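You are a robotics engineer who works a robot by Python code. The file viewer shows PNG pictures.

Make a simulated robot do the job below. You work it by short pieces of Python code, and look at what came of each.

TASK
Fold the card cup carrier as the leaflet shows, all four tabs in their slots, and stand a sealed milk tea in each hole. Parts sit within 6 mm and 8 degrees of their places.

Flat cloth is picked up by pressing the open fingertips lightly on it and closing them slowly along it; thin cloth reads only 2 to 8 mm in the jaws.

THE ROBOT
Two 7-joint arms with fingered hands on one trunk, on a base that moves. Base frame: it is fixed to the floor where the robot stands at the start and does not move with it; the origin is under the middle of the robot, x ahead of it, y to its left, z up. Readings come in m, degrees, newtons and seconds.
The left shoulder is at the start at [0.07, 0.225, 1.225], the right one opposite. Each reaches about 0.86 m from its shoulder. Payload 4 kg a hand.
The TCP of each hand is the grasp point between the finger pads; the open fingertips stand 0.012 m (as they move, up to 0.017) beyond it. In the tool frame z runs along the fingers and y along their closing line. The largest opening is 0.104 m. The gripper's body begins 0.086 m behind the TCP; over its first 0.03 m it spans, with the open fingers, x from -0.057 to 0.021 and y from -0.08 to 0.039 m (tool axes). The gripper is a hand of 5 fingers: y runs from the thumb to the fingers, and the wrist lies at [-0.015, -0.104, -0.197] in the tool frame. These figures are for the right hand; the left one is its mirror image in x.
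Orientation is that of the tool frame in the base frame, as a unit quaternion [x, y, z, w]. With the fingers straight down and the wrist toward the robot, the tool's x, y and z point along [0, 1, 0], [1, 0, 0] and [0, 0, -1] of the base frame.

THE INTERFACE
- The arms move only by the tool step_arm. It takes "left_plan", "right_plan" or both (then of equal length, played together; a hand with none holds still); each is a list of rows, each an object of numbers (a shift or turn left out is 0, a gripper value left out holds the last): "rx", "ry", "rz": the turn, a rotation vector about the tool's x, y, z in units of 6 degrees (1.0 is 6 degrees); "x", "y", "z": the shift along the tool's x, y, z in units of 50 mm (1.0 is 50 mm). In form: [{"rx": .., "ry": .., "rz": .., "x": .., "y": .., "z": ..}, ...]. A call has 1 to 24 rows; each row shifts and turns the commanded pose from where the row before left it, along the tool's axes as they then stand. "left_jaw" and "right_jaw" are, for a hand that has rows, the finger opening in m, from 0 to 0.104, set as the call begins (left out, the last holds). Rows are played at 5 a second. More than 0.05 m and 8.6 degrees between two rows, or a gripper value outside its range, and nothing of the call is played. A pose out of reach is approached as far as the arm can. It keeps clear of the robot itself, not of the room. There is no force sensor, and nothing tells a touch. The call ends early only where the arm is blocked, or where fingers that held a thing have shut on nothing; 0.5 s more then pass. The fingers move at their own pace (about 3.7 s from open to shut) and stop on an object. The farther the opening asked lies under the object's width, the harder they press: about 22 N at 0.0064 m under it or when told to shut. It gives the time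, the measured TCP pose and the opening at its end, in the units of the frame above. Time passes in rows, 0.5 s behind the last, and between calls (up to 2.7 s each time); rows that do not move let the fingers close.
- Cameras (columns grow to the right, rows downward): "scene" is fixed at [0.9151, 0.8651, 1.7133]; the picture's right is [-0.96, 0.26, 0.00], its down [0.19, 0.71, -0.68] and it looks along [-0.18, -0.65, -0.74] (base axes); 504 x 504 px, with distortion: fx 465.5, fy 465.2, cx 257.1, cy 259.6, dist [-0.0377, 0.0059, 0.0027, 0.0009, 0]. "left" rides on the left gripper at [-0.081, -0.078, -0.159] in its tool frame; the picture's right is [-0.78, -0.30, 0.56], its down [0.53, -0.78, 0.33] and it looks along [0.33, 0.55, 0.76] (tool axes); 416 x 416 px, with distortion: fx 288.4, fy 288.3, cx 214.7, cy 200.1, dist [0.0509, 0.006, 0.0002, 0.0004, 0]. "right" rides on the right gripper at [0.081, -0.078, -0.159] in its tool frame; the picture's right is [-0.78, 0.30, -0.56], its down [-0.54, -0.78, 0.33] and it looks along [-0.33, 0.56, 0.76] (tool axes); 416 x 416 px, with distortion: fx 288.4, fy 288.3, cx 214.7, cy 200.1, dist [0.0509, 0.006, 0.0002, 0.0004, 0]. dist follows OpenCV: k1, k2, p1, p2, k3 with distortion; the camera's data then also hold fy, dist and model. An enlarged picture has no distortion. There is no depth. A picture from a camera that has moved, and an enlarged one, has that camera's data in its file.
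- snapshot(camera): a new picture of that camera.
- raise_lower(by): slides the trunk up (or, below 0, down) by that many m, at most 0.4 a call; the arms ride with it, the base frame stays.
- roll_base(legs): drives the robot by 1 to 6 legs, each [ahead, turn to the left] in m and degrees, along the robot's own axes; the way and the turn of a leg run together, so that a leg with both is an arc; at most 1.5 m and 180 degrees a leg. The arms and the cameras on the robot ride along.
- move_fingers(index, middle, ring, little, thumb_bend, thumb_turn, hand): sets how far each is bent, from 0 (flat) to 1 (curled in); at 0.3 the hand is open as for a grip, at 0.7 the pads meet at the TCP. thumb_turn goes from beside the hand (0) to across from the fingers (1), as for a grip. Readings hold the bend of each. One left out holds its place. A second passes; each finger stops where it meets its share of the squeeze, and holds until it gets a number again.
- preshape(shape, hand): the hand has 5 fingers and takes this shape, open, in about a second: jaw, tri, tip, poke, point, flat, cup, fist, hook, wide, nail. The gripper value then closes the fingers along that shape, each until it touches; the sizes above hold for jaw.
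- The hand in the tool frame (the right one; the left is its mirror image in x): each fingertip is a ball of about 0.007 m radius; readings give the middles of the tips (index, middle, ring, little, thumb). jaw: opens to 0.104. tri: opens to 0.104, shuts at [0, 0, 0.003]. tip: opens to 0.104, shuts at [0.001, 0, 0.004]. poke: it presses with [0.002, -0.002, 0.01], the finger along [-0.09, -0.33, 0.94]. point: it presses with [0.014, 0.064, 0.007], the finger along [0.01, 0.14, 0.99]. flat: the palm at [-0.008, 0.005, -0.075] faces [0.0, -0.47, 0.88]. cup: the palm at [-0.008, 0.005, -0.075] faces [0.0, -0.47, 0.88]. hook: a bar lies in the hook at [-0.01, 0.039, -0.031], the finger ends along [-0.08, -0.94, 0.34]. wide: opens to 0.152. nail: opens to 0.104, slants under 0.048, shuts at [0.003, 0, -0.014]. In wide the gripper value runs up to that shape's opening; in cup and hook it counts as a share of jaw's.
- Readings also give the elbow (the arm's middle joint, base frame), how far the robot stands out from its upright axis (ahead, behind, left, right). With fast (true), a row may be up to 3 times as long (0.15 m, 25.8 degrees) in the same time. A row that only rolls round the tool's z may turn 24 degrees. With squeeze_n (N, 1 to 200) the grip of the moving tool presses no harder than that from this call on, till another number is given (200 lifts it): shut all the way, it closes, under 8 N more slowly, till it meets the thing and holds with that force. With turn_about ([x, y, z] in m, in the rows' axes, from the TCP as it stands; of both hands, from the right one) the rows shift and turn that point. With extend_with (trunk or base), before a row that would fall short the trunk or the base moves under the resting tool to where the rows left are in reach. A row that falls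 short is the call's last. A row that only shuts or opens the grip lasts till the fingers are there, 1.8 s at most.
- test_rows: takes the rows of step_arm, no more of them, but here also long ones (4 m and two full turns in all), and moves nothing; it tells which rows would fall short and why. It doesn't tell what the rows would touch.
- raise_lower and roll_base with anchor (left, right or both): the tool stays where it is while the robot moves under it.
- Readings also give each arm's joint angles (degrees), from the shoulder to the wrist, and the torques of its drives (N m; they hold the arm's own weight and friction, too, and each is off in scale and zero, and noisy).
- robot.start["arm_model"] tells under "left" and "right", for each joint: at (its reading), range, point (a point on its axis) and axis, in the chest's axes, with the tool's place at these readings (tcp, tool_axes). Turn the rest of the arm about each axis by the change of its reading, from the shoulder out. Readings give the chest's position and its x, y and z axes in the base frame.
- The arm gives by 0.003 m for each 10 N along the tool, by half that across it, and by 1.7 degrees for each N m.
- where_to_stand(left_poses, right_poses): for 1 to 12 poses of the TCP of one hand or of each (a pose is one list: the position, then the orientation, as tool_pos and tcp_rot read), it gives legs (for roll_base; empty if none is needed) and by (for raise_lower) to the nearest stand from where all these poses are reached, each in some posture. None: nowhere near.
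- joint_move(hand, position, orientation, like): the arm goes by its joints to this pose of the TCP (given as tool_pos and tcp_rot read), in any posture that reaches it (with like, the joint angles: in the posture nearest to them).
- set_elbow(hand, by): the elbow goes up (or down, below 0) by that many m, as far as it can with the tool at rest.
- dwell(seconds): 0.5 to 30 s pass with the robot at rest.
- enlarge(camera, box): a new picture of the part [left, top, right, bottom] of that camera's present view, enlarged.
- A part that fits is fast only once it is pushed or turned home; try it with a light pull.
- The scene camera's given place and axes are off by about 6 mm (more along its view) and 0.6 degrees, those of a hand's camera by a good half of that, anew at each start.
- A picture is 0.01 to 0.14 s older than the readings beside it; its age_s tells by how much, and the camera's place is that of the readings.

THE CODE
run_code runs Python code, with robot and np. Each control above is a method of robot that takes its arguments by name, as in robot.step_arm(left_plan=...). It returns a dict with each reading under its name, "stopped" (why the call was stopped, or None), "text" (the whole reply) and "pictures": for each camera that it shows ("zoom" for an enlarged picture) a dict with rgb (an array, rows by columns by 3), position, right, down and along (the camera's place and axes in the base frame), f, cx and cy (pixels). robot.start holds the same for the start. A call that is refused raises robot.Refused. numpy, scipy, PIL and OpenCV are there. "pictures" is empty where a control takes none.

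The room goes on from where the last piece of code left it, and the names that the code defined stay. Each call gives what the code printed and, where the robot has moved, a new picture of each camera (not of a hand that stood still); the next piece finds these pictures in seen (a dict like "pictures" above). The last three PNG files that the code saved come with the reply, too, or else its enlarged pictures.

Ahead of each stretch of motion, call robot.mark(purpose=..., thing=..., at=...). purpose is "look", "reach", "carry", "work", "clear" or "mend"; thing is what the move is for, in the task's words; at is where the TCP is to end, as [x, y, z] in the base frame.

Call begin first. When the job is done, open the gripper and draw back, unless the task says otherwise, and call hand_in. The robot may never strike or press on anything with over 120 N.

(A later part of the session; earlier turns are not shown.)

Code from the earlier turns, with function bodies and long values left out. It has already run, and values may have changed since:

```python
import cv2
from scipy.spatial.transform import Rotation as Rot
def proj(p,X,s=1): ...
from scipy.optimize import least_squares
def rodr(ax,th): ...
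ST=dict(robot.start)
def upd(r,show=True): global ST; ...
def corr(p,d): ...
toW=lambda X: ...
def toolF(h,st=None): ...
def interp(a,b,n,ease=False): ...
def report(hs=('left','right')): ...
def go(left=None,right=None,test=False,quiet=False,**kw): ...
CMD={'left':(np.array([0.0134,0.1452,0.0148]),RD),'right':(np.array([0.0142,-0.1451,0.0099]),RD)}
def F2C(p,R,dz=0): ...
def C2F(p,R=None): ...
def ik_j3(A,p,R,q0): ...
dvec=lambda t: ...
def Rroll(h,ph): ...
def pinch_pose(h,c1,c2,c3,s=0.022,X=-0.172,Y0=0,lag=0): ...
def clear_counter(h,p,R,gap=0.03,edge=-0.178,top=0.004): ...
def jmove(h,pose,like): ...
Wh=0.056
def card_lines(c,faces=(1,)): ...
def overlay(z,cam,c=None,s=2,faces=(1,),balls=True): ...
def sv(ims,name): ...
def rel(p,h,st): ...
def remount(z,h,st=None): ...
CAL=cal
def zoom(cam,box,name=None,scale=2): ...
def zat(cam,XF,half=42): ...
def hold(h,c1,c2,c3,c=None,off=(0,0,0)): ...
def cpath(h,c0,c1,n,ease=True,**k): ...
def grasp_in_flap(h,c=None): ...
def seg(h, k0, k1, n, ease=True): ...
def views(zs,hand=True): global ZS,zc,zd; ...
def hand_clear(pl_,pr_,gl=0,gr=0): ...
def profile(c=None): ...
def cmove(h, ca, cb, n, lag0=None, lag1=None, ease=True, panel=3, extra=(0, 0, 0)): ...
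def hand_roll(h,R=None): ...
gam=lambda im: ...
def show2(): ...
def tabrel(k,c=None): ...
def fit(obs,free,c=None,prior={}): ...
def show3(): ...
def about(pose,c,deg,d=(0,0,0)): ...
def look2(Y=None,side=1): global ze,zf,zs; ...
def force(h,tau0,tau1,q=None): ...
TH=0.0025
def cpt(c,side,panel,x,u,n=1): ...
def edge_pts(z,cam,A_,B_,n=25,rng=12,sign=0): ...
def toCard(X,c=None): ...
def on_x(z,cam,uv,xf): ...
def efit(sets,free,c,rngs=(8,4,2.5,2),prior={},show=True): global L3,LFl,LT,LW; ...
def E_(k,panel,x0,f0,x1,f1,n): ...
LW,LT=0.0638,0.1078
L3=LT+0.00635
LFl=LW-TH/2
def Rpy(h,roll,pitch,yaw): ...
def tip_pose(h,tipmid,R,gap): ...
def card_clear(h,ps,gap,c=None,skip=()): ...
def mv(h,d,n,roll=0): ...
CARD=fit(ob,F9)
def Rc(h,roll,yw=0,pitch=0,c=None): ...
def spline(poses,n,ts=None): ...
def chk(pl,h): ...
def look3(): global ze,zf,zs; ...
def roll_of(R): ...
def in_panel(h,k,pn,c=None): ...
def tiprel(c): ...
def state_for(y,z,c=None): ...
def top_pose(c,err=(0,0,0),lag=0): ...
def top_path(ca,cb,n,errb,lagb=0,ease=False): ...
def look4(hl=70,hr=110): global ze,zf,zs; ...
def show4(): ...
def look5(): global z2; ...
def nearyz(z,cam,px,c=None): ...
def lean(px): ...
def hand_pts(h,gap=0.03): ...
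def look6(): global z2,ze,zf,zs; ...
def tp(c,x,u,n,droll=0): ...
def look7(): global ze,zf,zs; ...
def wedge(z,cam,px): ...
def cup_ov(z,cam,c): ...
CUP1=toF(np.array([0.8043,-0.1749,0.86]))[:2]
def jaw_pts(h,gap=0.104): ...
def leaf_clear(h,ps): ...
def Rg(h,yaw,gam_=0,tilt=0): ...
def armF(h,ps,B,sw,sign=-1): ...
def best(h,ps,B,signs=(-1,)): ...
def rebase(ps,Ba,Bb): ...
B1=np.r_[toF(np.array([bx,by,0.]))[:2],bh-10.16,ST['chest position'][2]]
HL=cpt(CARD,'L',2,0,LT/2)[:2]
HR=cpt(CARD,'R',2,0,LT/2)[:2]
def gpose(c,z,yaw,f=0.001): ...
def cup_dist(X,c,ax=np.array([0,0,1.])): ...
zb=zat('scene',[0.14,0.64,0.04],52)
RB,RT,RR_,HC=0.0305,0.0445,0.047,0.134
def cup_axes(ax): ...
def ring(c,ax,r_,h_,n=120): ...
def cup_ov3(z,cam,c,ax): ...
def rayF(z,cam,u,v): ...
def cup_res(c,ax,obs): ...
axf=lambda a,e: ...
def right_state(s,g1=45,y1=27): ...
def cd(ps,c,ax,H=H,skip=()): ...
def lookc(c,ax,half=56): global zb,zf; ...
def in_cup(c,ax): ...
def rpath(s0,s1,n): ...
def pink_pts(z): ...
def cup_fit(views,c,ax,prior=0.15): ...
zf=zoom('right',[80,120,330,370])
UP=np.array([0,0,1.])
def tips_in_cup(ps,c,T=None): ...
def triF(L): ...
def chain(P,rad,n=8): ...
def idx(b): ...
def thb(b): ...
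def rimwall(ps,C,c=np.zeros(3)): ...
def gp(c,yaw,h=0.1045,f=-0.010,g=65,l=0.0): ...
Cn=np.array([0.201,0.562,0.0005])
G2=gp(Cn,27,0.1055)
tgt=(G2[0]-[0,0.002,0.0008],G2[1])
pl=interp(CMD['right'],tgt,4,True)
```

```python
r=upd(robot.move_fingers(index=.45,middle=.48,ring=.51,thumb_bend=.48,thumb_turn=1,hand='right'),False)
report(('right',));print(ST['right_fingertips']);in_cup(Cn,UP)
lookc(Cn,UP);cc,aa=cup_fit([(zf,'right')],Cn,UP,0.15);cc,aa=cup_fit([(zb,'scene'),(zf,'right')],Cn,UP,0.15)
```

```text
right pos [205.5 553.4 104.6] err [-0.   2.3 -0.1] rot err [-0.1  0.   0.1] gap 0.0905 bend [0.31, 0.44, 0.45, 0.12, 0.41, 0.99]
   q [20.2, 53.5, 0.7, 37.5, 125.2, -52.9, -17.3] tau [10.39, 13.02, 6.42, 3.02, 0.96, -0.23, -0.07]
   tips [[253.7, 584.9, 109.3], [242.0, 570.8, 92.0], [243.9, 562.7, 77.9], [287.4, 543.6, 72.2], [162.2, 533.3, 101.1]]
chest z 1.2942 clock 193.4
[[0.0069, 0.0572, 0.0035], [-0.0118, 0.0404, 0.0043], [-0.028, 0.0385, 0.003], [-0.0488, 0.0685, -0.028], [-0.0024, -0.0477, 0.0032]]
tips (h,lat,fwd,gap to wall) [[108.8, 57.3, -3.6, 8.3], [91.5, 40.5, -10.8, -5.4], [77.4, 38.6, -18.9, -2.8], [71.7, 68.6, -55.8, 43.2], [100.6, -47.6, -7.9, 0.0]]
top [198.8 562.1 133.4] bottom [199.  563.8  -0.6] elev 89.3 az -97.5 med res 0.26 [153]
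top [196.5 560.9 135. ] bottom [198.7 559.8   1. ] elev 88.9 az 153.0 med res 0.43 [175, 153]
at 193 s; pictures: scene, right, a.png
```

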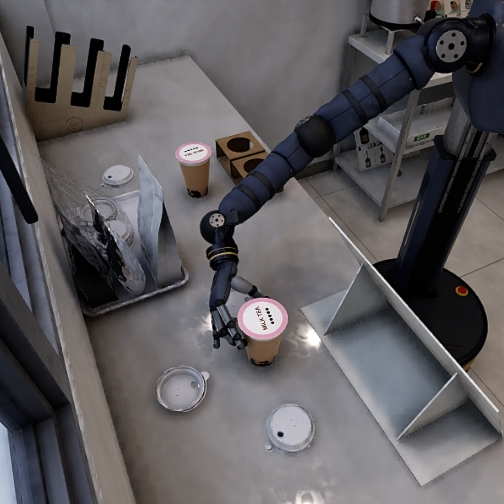

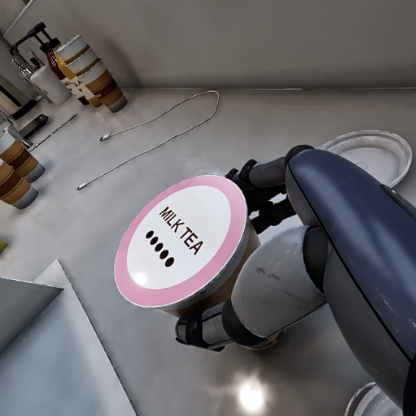

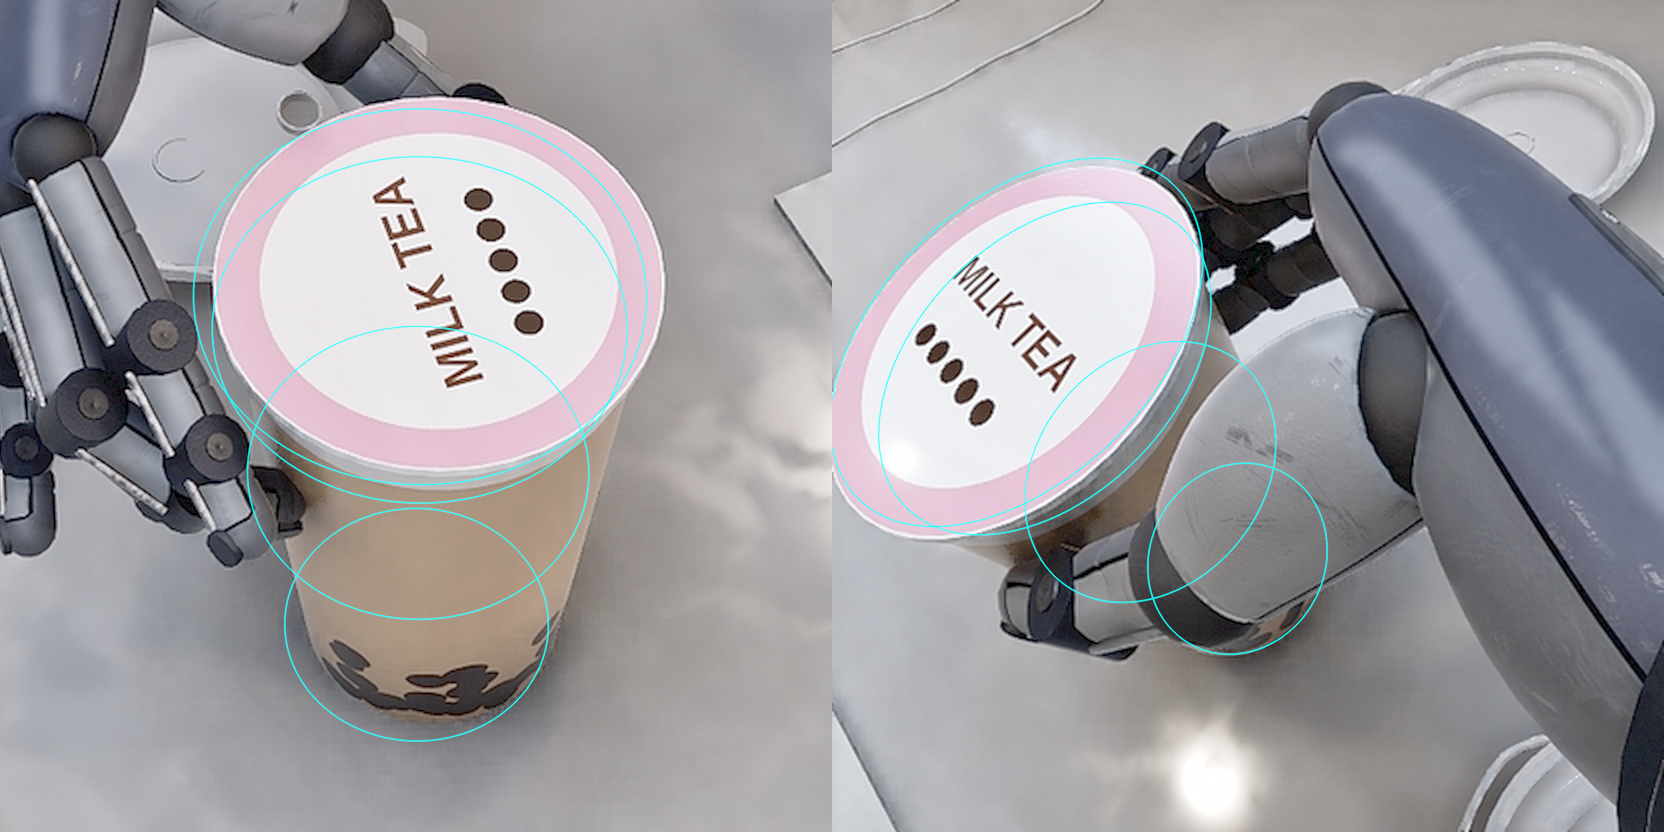

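```python
s=robot.snapshot(camera='right');print([k for k in s.keys()]);print(s['text'][:600])
za=zat('scene',np.array([0.240,0.560,0.115]),26);z2=zoom('right',[210,150,320,260])
sv([gam(za['rgb']),gam(z2['rgb'])],'a.png')
p,R=toolF('right');print([np.round(np.array(rimwall((p,R),f,np.array([0.1985,0.561,0.0005]))[:2])*1000,1) for f in(idx(.31),thb(.395))])
```

```text
['stopped', 'text', 'taken', 'pictures']
taken
[array([5.6, 6. ]), array([ 6.6, -3.5])]
at 193 s; pictures: a.png
```

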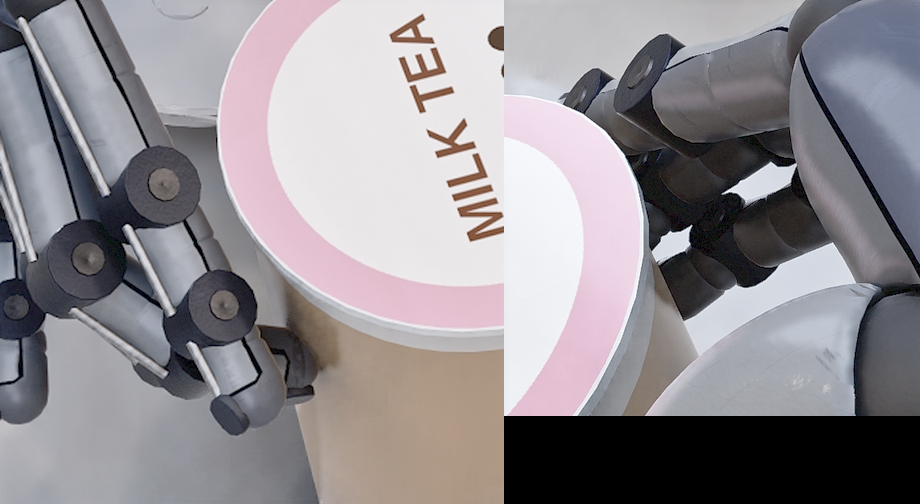

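```python
r=upd(robot.move_fingers(index=.45,hand='right'),False)
report(('right',));print(ST['right_fingertips'])
Cg=np.array([0.1985,0.561,0.0005]);in_cup(Cg,UP)
lookc(Cg,UP);cc,aa=cup_fit([(zf,'right')],Cg,UP,0.15);cc,aa=cup_fit([(zb,'scene'),(zf,'right')],Cg,UP,0.15)
```

```text
right pos [205.2 553.1 104.7] err [-0.4  2.  -0. ] rot err [-0.1 -0.   0.2] gap 0.0843 bend [0.31, 0.4, 0.46, 0.12, 0.53, 0.98]
   q [20.1, 53.5, 0.8, 37.6, 125.3, -52.9, -17.4] tau [11.4, 13.86, 6.14, 2.79, 0.9, -0.01, -0.01]
   tips [[256.1, 584.3, 110.2], [245.3, 571.9, 91.2], [244.2, 562.1, 78.3], [287.1, 543.5, 72.3], [167.3, 536.7, 105.2]]
chest z 1.2942 clock 194.3
[[0.0069, 0.0596, 0.0017], [-0.0129, 0.0443, 0.0042], [-0.0281, 0.0388, 0.0023], [-0.0488, 0.0685, -0.028], [0.0016, -0.0412, 0.0022]]
tips (h,lat,fwd,gap to wall) [[109.7, 61.9, -5.6, 13.0], [90.7, 46.6, -11.7, 0.9], [77.8, 41.1, -19.9, -0.1], [71.8, 70.8, -56.1, 45.2], [104.7, -38.9, -7.4, -9.1]]
top [205.2 566.7 134.3] bottom [198.8 564.8   0.5] elev 87.1 az 16.7 med res 0.29 [144]
top [202.7 564.9 136.3] bottom [196.6 560.5   2.6] elev 86.8 az 35.5 med res 0.28 [179, 144]
at 194 s; pictures: scene, right, a.png
```

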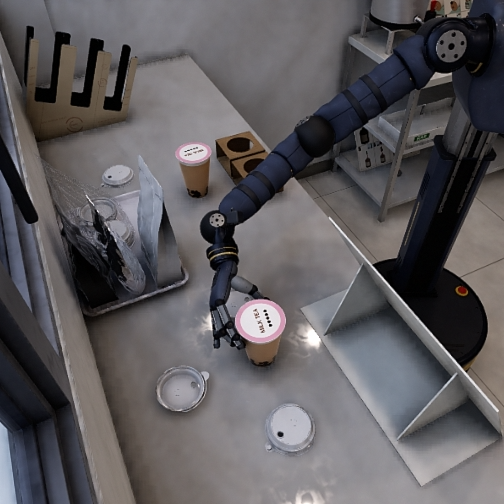

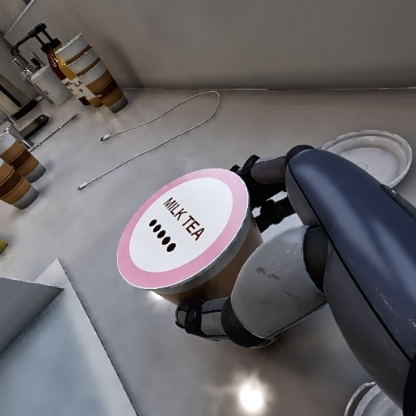

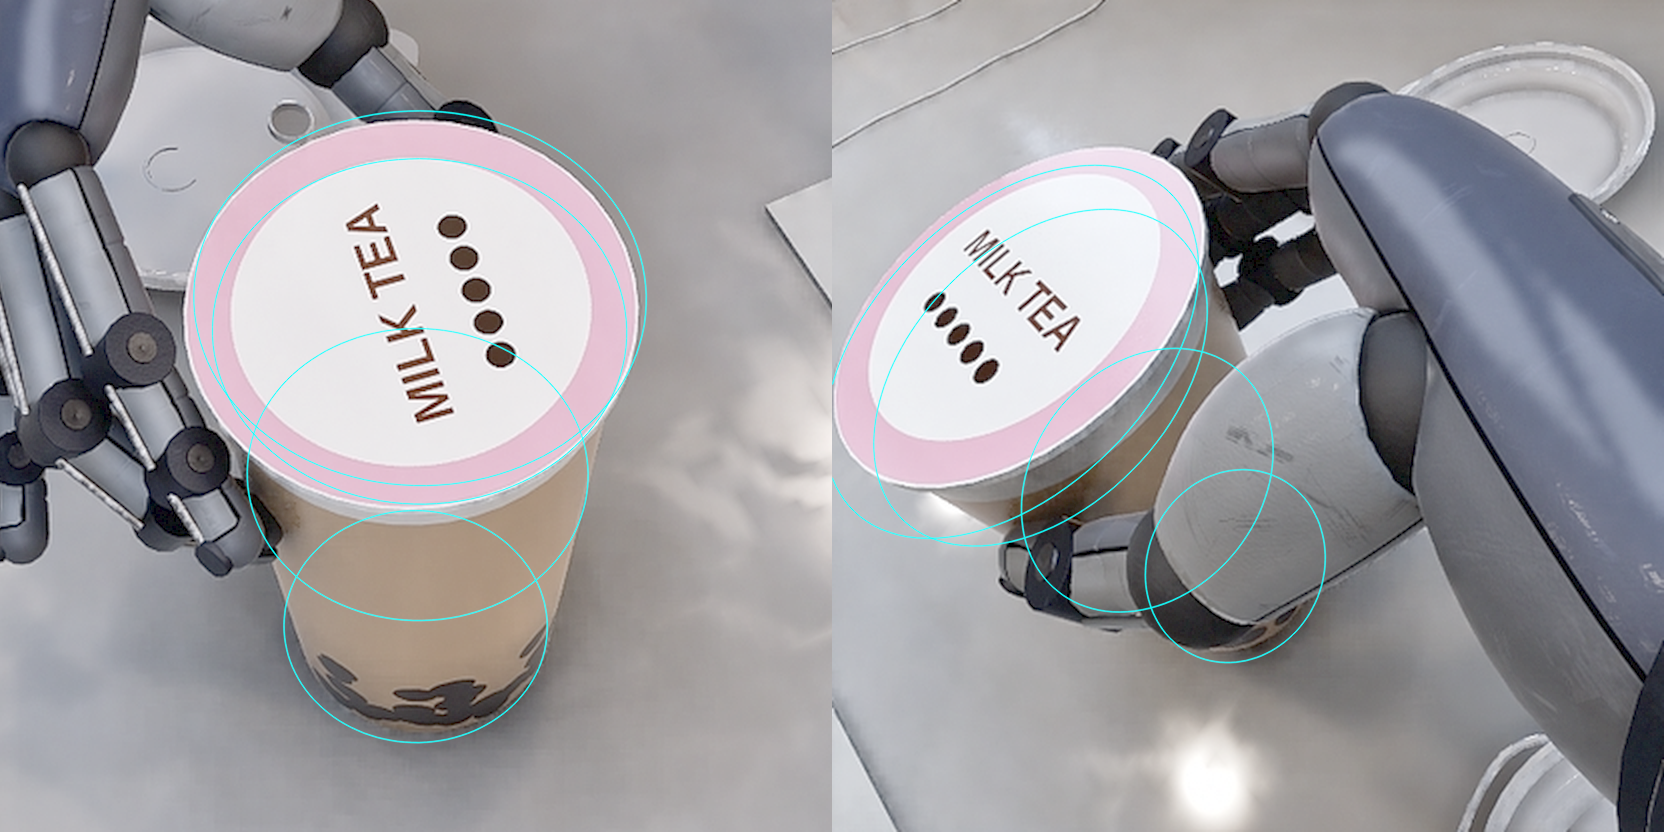

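```python
p0,R0=CMD['right']
def level(ps,ax,pivot):
    k=np.cross(ax,UP);a=np.arcsin(np.linalg.norm(k));Q=rodr(k/np.linalg.norm(k),a);return (pivot+Q@(ps[0]-pivot),Q@ps[1])
ax_=np.array([np.sin(np.radians(2.9))*np.cos(np.radians(22)),np.sin(np.radians(2.9))*np.sin(np.radians(22)),np.cos(np.radians(2.9))])
pe,Re=level((p0,R0),ax_,p0)
tgt=(pe+[0,0,0.035],Re)
pl=spline([(p0,R0),(p0+[0,0,0.008],interp((p0,R0),tgt,4)[0][1]),tgt],5,[0,2,5]);chk(pl,'right')
robot.mark(purpose='carry',thing='sealed milk tea',at=toW(gp(HL,-15,0.107)[0]).tolist())
r=go(right=pl,quiet=True)
report(('right',));print(ST['right_fingertips'])
Cg=np.array([0.203,0.565,0.0355])
lookc(Cg,UP);cc,aa=cup_fit([(zf,'right')],Cg,UP,0.15);cc2,aa2=cup_fit([(zb,'scene'),(zf,'right')],Cg,UP,0.15);in_cup(cc,aa)
```

```text
right max step mm 0.0111 deg 0.9
right pos [208.3 553.5 140. ] err [2.7 2.4 0.3] rot err [-0.2  0.2  0.3] gap 0.0841 bend [0.31, 0.4, 0.45, 0.12, 0.56, 0.98]
   q [15.4, 56.1, 3.7, 45.8, 125.6, -50.1, -13.9] tau [13.45, 15.6, 9.69, 3.76, 1.91, 0.1, 0.05]
   tips [[258.9, 584.7, 148.2], [251.2, 573.8, 127.7], [248.4, 563.0, 115.4], [291.6, 544.5, 111.0], [170.7, 538.2, 139.7]]
chest z 1.2958 clock 195.7
[[0.0069, 0.0596, 0.0017], [-0.0138, 0.0468, 0.0047], [-0.0281, 0.0388, 0.0023], [-0.0488, 0.0685, -0.028], [0.003, -0.0404, 0.0026]]
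top [207.  569.9 168.1] bottom [208.6 558.4  34.6] elev 85.1 az 98.0 med res 0.29 [136]
top [203.2 568.8 169.5] bottom [205.3 555.6  36.2] elev 84.3 az 99.2 med res 0.28 [185, 136]
tips (h,lat,fwd,gap to wall) [[114.8, 53.6, -8.8, 4.5], [93.5, 42.3, -13.3, -3.2], [80.4, 35.2, -20.6, -5.3], [74.0, 65.5, -56.3, 40.9], [103.5, -45.9, -9.4, -1.7]]
at 196 s; pictures: scene, right, a.png
```

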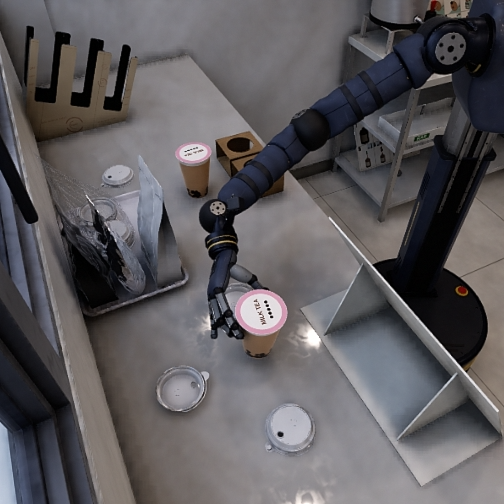

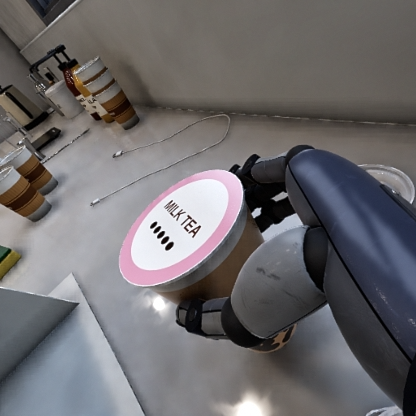

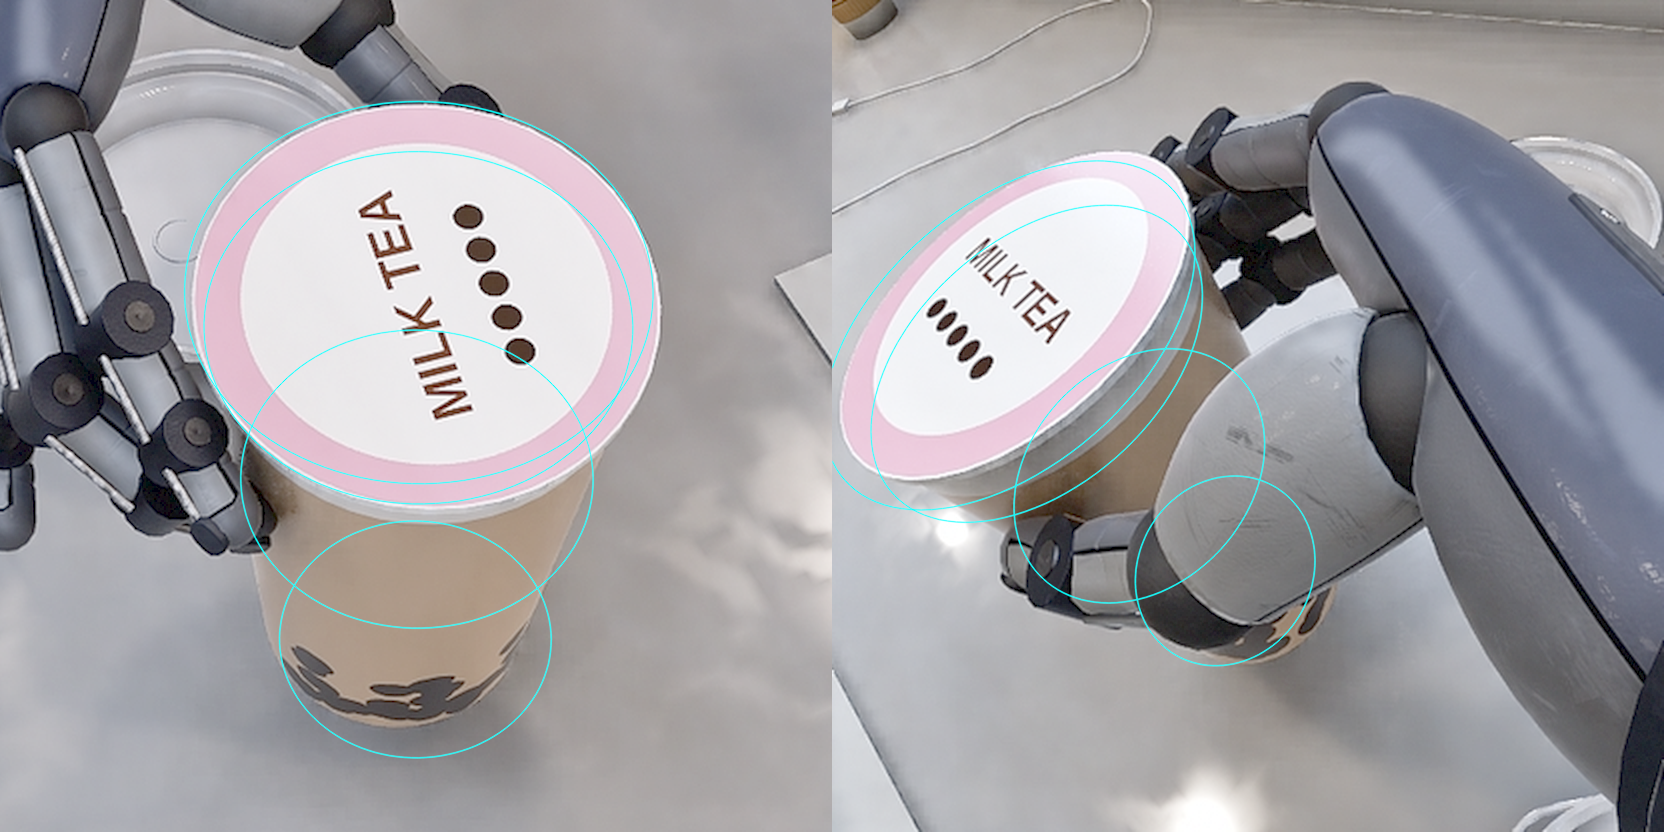

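```python
print(Wh,L3,LW,LT,LFl,TH)
zc=zat('scene',np.array([-0.034,-0.005,0.04]),42)
o=overlay(zc,'scene',faces=(-1,),balls=False)
sv([gam(o)],'a.png')
def in_tool(c,ax):
    p,R=toolF('right');return R.T@(c-p),R.T@ax
def hand_for(c,yaw,CT,ax=UP):
    R=Rg('right',yaw,65);a=R@CT[1];k=np.cross(a,ax);Q=rodr(k/np.linalg.norm(k),np.arcsin(np.linalg.norm(k)));R=Q@R
    return np.asarray(c)-R@CT[0],R
CT=in_tool(cc,aa);print(CT)
for y in(-10,-15,-20):
    for z in(0.088,0.003):
        ps=hand_for(np.r_[HL,z],y,CT);print(y,z,ps[0].round(4),best('right',ps,B1),((ps[0]+np.array(ST['right_fingertips'])@ps[1].T)*1000).round().tolist())
```

```text
0.056 0.11415 0.0638 0.1078 0.06255 0.0025
(array([-0.0934, -0.0023,  0.0489]), array([ 0.9332,  0.0739, -0.3518]))
-10 0.088 [-0.0426  0.0418  0.1926] [(26, 30, 471, 89)] [[16.0, 35.0, 203.0], [4.0, 33.0, 182.0], [-4.0, 27.0, 168.0], [20.0, -13.0, 162.0], [-82.0, 52.0, 191.0]]
-10 0.003 [-0.0426  0.0418  0.1076] [(27, 45, 496, 77)] [[16.0, 35.0, 118.0], [4.0, 33.0, 97.0], [-4.0, 27.0, 83.0], [20.0, -13.0, 77.0], [-82.0, 52.0, 106.0]]
-15 0.088 [-0.0435  0.0425  0.1926] [(27, 30, 467, 93)] [[14.0, 31.0, 203.0], [2.0, 30.0, 182.0], [-6.0, 24.0, 168.0], [14.0, -18.0, 162.0], [-82.0, 56.0, 191.0]]
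-15 0.003 [-0.0435  0.0425  0.1076] [(26, 30, 446, 82)] [[14.0, 31.0, 118.0], [2.0, 30.0, 97.0], [-6.0, 24.0, 83.0], [14.0, -18.0, 77.0], [-82.0, 56.0, 106.0]]
-20 0.088 [-0.0445  0.0433  0.1926] [(24, 30, 462, 98)] [[12.0, 27.0, 203.0], [0.0, 26.0, 182.0], [-9.0, 22.0, 168.0], [7.0, -22.0, 162.0], [-81.0, 60.0, 191.0]]
-20 0.003 [-0.0445  0.0433  0.1076] [(23, 30, 441, 86)] [[12.0, 27.0, 118.0], [0.0, 26.0, 97.0], [-9.0, 22.0, 83.0], [7.0, -22.0, 77.0], [-81.0, 60.0, 106.0]]
at 196 s; pictures: a.png
```

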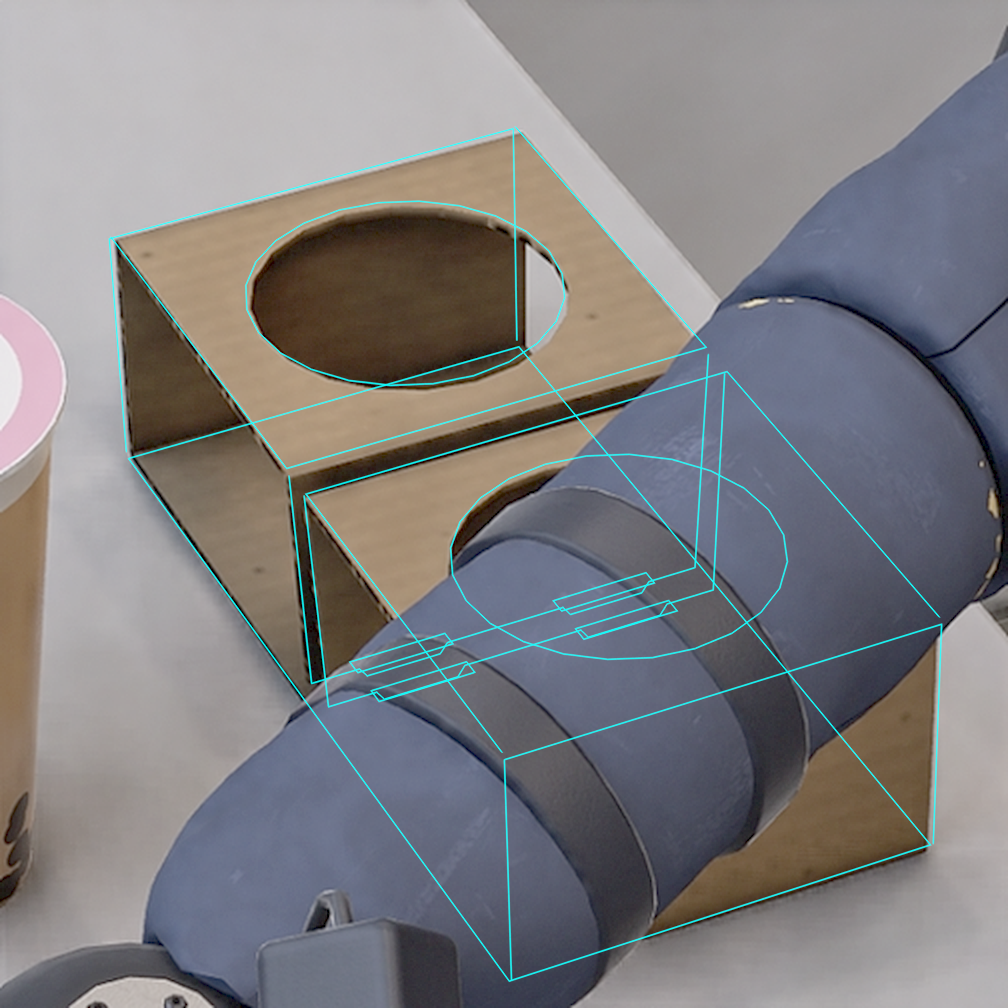

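```python
A=CMD['right'];E=hand_for(np.r_[HL+[0,-0.001],0.088],-15,CT)
n=22;rv=Rot.from_matrix(A[1].T@E[1]).as_rotvec();pl=[]
for i in range(1,n+1):
    t=i/n;s=3*t*t-2*t**3;u=min(1,t/0.6);sz=3*u*u-2*u**3
    p=A[0]+(E[0]-A[0])*s;p[2]=A[0][2]+(E[0][2]-A[0][2])*(0.5*sz+0.5*np.sin(u*np.pi/2))+0.008*np.sin(np.pi*t)
    pl.append((p,A[1]@Rot.from_rotvec(rv*s).as_matrix()))
chk(pl,'right')
Hh=jaw_pts('right',0.11)
print([round(leaf_clear('right',ps)*1000) for ps in pl]);print([cd(ps,np.r_[CUP1,0],UP,Hh)[0] for ps in pl])
print([((ps[0]+ps[1]@CT[0])*1000).round().tolist() for ps in pl[::2]])
r=go(right=pl,test=True)
```

```text
right max step mm 0.0387 deg 2.9
[135, 136, 137, 132, 122, 116, 116, 126, 143, 167, 194, 224, 255, 285, 315, 342, 367, 389, 407, 420, 429, 432]
[240, 232, 219, 202, 183, 163, 144, 128, 117, 112, 114, 115, 101, 87, 78, 63, 56, 57, 61, 65, 68, 69]
[[205.0, 553.0, 39.0], [194.0, 531.0, 50.0], [174.0, 490.0, 63.0], [148.0, 436.0, 75.0], [118.0, 373.0, 86.0], [85.0, 305.0, 93.0], [53.0, 237.0, 95.0], [22.0, 174.0, 94.0], [-3.0, 119.0, 93.0], [-23.0, 78.0, 91.0], [-33.0, 56.0, 89.0]]
every row is in reach
right fingertips at the last pose, as now bent (base frame): [[0.686, -0.172, 1.063], [0.674, -0.175, 1.041], [0.667, -0.184, 1.029], [0.694, -0.221, 1.022], [0.587, -0.164, 1.051]]
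at 196 s; pictures: scene
```

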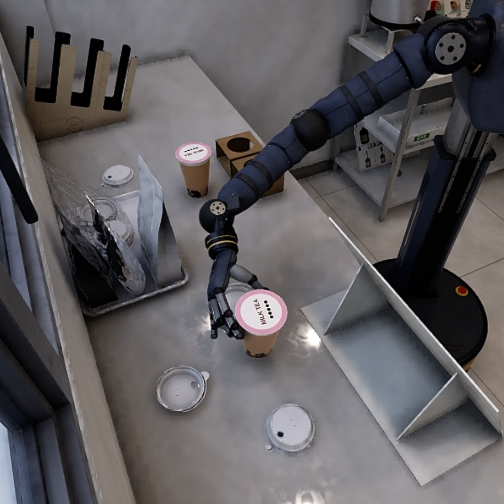

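```python
r=go(right=pl,quiet=True)
report(('right',));print(ST['right_fingertips'])
p,R=toolF('right');Cg=p+R@CT[0];ag=R@CT[1];print(Cg,ag)
lookc(Cg,ag,60);cc,aa=cup_fit([(zf,'right')],Cg,ag,0.15);cc2,aa2=cup_fit([(zb,'scene'),(zf,'right')],Cg,ag,0.15);in_cup(cc,aa)
```

```text
right pos [-41.6  41.4 190.8] err [ 2.  -0.1 -1.8] rot err [0.1 0.3 0.3] gap 0.0841 bend [0.31, 0.4, 0.45, 0.12, 0.56, 0.98]
   q [-51.7, -0.8, 93.7, 92.7, 124.3, -64.6, -4.6] tau [-12.73, 5.69, 11.14, 3.61, 2.25, 0.43, 0.07]
   tips [[16.5, 30.2, 200.7], [4.4, 28.8, 179.4], [-4.4, 23.6, 166.4], [15.7, -18.6, 159.7], [-79.1, 54.7, 186.8]]
chest z 1.2948 clock 200.4
[[0.0069, 0.0596, 0.0017], [-0.0138, 0.0468, 0.0047], [-0.0281, 0.0388, 0.0023], [-0.0488, 0.0685, -0.028], [-0.0001, -0.0398, 0.0035]]
[-0.0336  0.0527  0.0862] [ 0.0058 -0.0022  1.    ]
top [-98.  -28.8 298.4] bottom [-78.9 -95.  183.5] elev 59.1 az 106.1 med res 1.52 [126]
top [-33.5  52.1 221. ] bottom [-36.6  45.8  87.2] elev 87.0 az 63.7 med res 0.91 [155, 126]
tips (h,lat,fwd,gap to wall) [[63.0, 75.8, 123.9, 101.1], [45.8, 59.2, 129.1, 99.7], [33.3, 48.4, 128.3, 96.0], [3.8, 72.5, 100.4, 85.9], [76.8, -22.8, 126.5, 82.8]]
at 200 s; pictures: scene, right, a.png
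```

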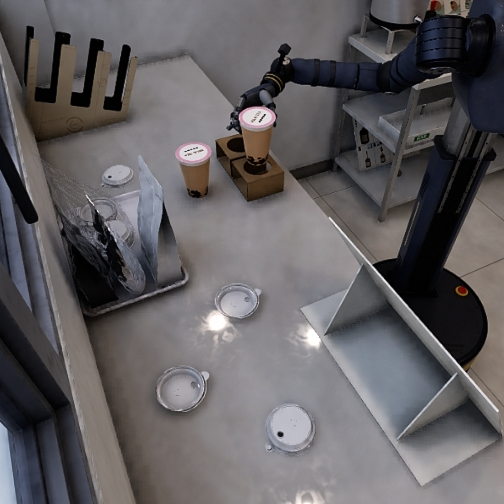

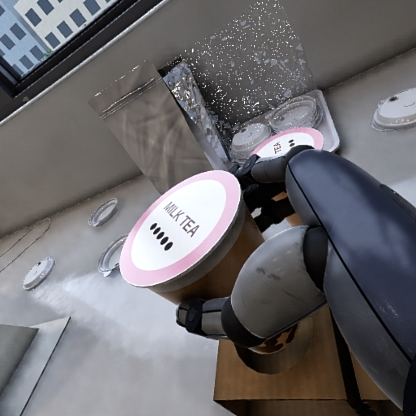

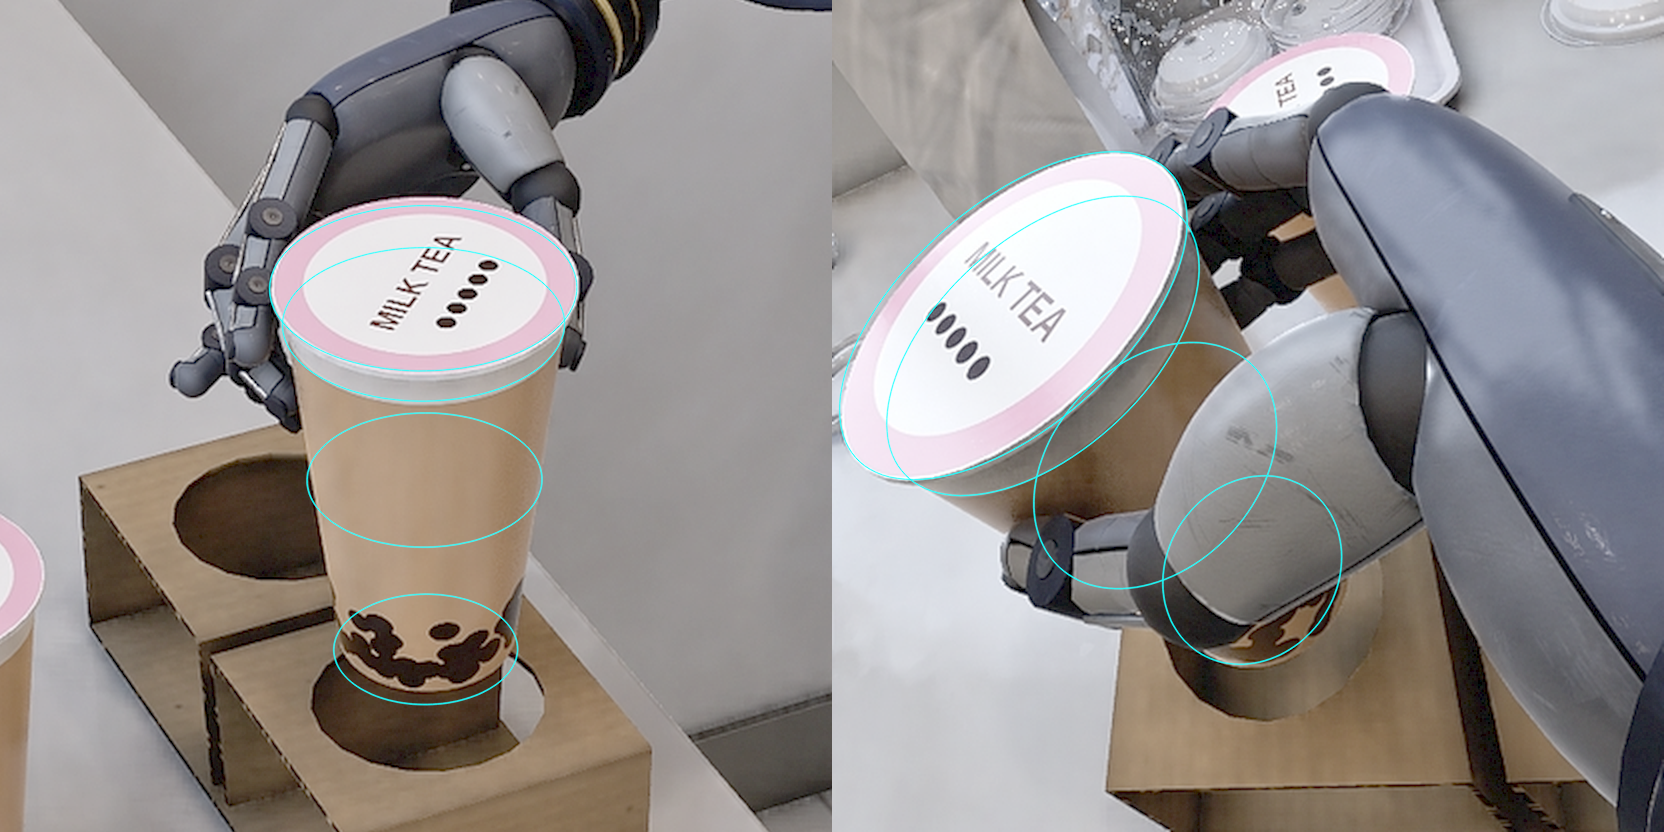

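```python
def circ(c,r,ax=UP,n=72):
    e1,e2=cup_axes(ax);t=np.linspace(0,2*np.pi,n+1);return c+r*(np.cos(t)[:,None]*e1+np.sin(t)[:,None]*e2)
def drawF(im,z,cam,X,col,s=2):
    cv2.polylines(im,[np.round(proj(corr(z,CAL[cam]),toW(X),s)*8).astype(np.int32)],False,col,1,cv2.LINE_AA,3);return im
zs=zat('scene',np.r_[HL,0.07],24);zr=zoom('right',[205,280,341,416])
ims=[]
for z,cam in((zs,'scene'),(zr,'right')):
    im=np.ascontiguousarray(gam(overlay(z,cam,faces=(-1,),balls=False)))
    drawF(im,z,cam,circ(Cg,RB,ag),(255,255,0));drawF(im,z,cam,circ(np.r_[HL,0.067],0.0395),(255,0,255));ims.append(im)
sv(ims,'a.png')
```

```text
at 200 s; pictures: a.png
```

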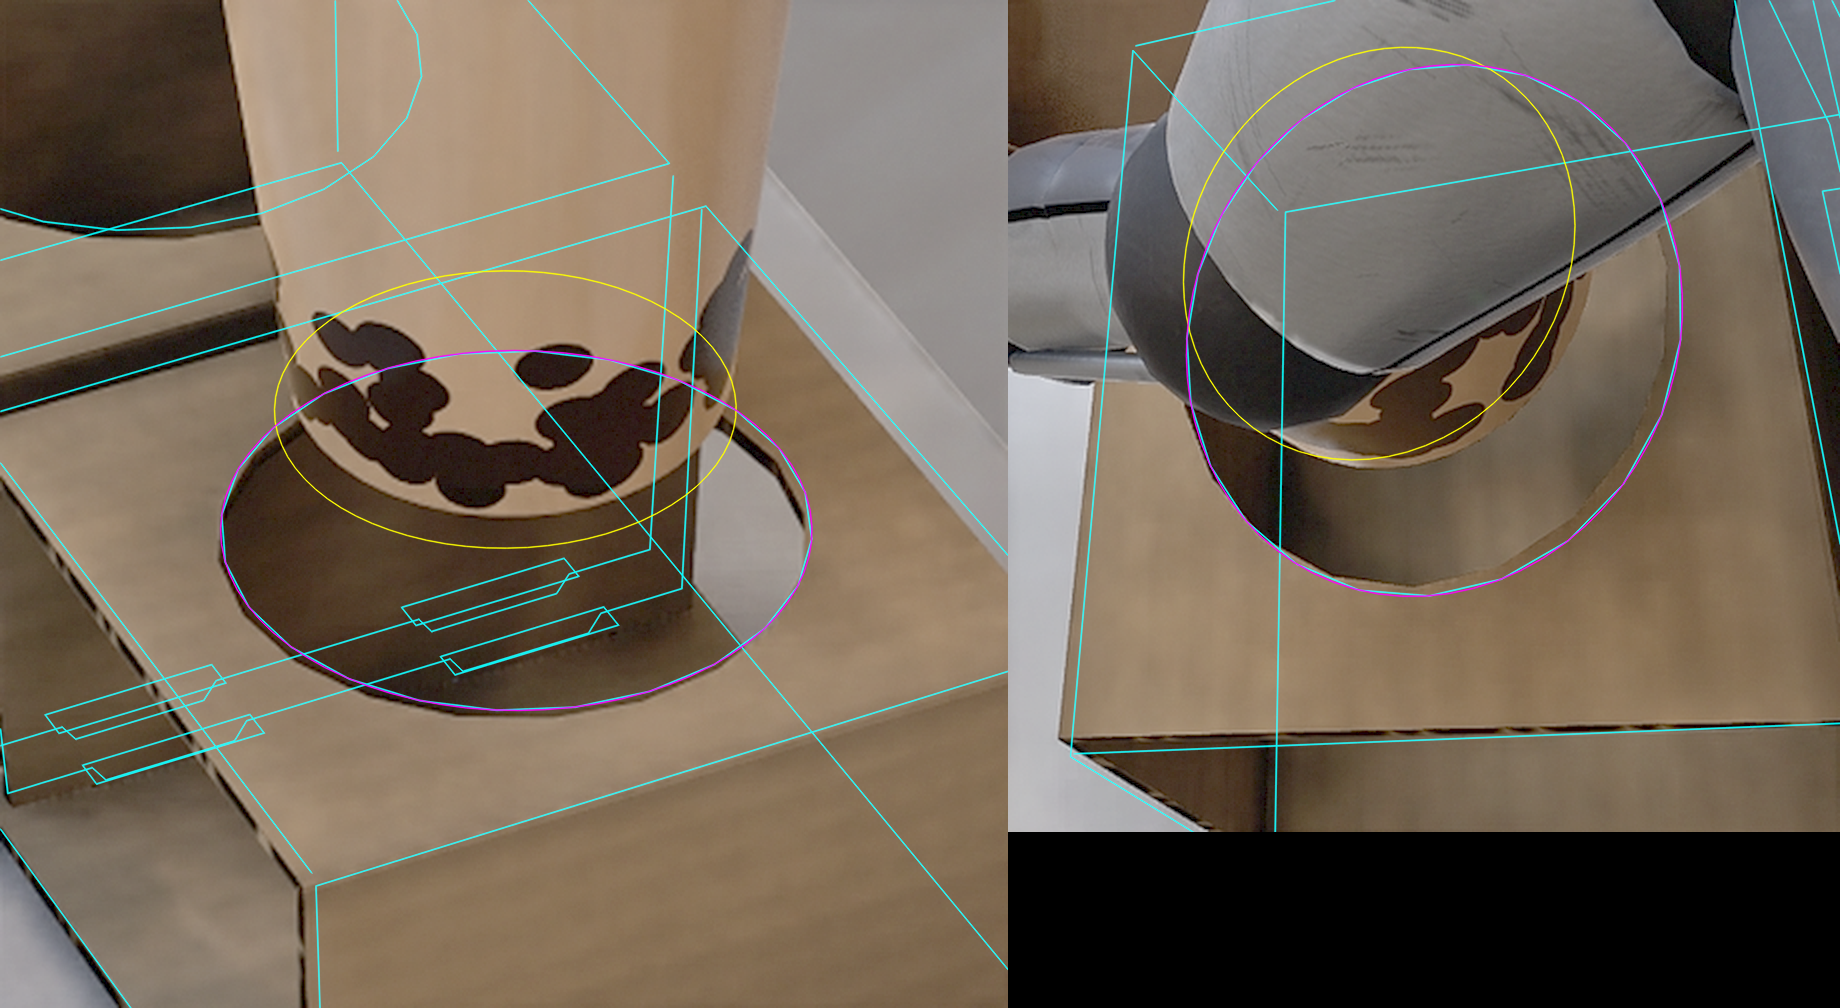

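```python
def cup_fit2(views,c,ax,bot=(),rb=0.0295,wb=4):
    Rs=[];t0=c+HC*ax
    for z,cam in views:
        P=pink_pts(z);L=[rayF(z,cam,2*u,2*v) for u,v in P];O=L[0][0];D=np.array([l[1] for l in L])
        X=O+D*((t0-O)@ax/(D@ax))[:,None]-t0;D=D[np.linalg.norm(X,axis=1)<0.054];Rs.append((O,D))
    Bs=[]
    for z,cam,P in bot:
        L=[rayF(z,cam,u,v) for u,v in P];Bs.append((L[0][0],np.array([l[1] for l in L])))
    e1,e2=cup_axes(ax)
    def un(x): a=ax+x[3]*e1+x[4]*e2;return x[:3],a/np.linalg.norm(a)
    def f(x):
        t,a=un(x);r=[]
        for O,D in Rs:
            X=O+D*((t-O)@a/(D@a))[:,None]-t;q=np.linalg.norm(X,axis=1);r+=list(np.where(q>0.0418,q-0.0463,q-0.0371)*1000)
        b=t-HC*a
        for O,D in Bs:
            X=O+D*((b-O)@a/(D@a))[:,None]-b;r+=list((np.linalg.norm(X,axis=1)-rb)*1000)*wb
        return np.r_[r,x[3:]*20]
    x=np.r_[t0,0,0]
    for fs in(4,1.5,0.8): s=least_squares(f,x,x_scale=[.001]*3+[.01]*2,loss='cauchy',f_scale=fs);x=s.x
    t,a=un(x);print('top',(t*1000).round(1),'bottom',((t-HC*a)*1000).round(1),'elev %.1f az %.1f'%(np.degrees(np.arcsin(a[2])),np.degrees(np.arctan2(a[1],a[0]))),'med',np.median(np.abs(s.fun)).round(2));return t-HC*a,a
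def circ_fit(z,cam,P,zz,r=None):
    X=np.array([(lambda O,D:O+D*(zz-O[2])/D[2])(*rayF(z,cam,u,v)) for u,v in P])[:,:2]
    s=least_squares(lambda x:np.linalg.norm(X-x[:2],axis=1)-(r or x[2]),np.r_[X.mean(0),0.035]);return (s.x*1000).round(1),(np.abs(s.fun).max()*1000).round(1)
bs=[(300,420),(340,463),(400,497),(450,512),(510,518),(570,512),(630,494),(690,456),(725,412)]
br=[(u-1008,v) for u,v in[(1275,435),(1310,456),(1370,467),(1430,459),(1490,428),(1540,382),(1575,320),(1590,275)]]
for rb in(0.029,0.030):
    cr,ar=cup_fit2([(zf,'right')],Cg,ag,[(zr,'right',br)],rb)
    cs,as_=cup_fit2([(zb,'scene'),(zf,'right')],Cg,ag,[(zs,'scene',bs),(zr,'right',br)],rb)
print(circ_fit(zs,'scene',[(218,540),(243,608),(325,676),(460,714),(555,715),(650,695),(770,622),(810,540),(795,478),(232,475)],0.067))
print(circ_fit(zr,'right',[(u-1008,v) for u,v in[(1186,415),(1212,480),(1260,535),(1330,575),(1415,586),(1495,570),(1565,525),(1618,470),(1655,395),(1667,290),(1658,238)]],0.067))
```

```text
top [-33.6  53.4 220.3] bottom [-36.9  48.8  86.4] elev 87.6 az 54.5 med 0.4
top [-33.6  52.4 220.9] bottom [-37.1  48.   87. ] elev 87.6 az 51.8 med 0.45
top [-32.9  53.8 219.8] bottom [-35.5  49.4  85.9] elev 87.8 az 59.3 med 0.34
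top [-33.6  52.3 221.1] bottom [-36.8  47.   87.2] elev 87.3 az 58.6 med 0.45
(array([-34.1,  54.5,  39.6]), np.float64(0.4))
(array([-34.4,  54.9,  39.1]), np.float64(0.4))
at 200 s; pictures: none, as the robot has not moved
```

```python
HL=np.array([-0.0343,0.0547])
cm=(cr+cs)/2;am=(ar+as_);am/=np.linalg.norm(am);CT=in_tool(cm,am)
err=toolF('right')[0]-CMD['right'][0];eR=toolF('right')[1]@CMD['right'][1].T
def cmd_for(c,yaw,CT,err,eR):
    p,R=hand_for(c,yaw,CT);return p-err,eR.T@R
Ef=hand_for(np.r_[HL,0.003],-15,CT);print(((Ef[0]+np.array(ST['right_fingertips'])@Ef[1].T)*1000).round().tolist())
e2=err*[1,1,0]
pl=spline([CMD['right'],cmd_for(np.r_[HL,0.070],-15,CT,e2,eR),cmd_for(np.r_[HL,0.020],-15,CT,e2,eR)],9,[0,3.5,9]);chk(pl,'right')
r=go(right=pl,quiet=True)
report(('right',));print(ST['right_fingertips'])
p,R=toolF('right');Cg=p+R@CT[0];ag=R@CT[1];print(Cg,ag)
lookc(Cg,ag,56);cc,aa=cup_fit2([(zf,'right')],Cg,ag);cc2,aa2=cup_fit2([(zb,'scene'),(zf,'right')],Cg,ag)
```

```text
[[16.0, 32.0, 117.0], [4.0, 32.0, 96.0], [-4.0, 27.0, 83.0], [16.0, -15.0, 75.0], [-79.0, 58.0, 102.0]]
right max step mm 0.011 deg 1.0
right pos [-43.6  45.  123.9] err [0.4 0.8 0.1] rot err [-0.1  0.4  0.2] gap 0.0841 bend [0.31, 0.4, 0.45, 0.12, 0.56, 0.98]
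   q [-44.7, -1.0, 91.5, 83.8, 123.7, -67.4, -14.5] tau [-12.23, 5.54, 10.11, 4.67, 2.3, -0.04, 0.09]
   tips [[14.3, 33.1, 134.6], [2.5, 32.5, 113.1], [-6.0, 27.8, 99.7], [14.0, -14.3, 92.0], [-80.9, 58.7, 119.5]]
chest z 1.2948 clock 203.3
[[0.0069, 0.0596, 0.0017], [-0.0138, 0.0468, 0.0047], [-0.0281, 0.0388, 0.0023], [-0.0488, 0.0685, -0.028], [-0.0001, -0.0398, 0.0035]]
[-0.0359  0.0552  0.0201] [0.0009 0.0035 1.    ]
top [-32.7  58.4 151.5] bottom [-31.6  59.9  17.5] elev 89.2 az -126.0 med 0.63
top [-36.7  55.7 154.3] bottom [-37.4  54.4  20.3] elev 89.4 az 62.0 med 0.39
at 203 s; pictures: scene, right, a.png
```

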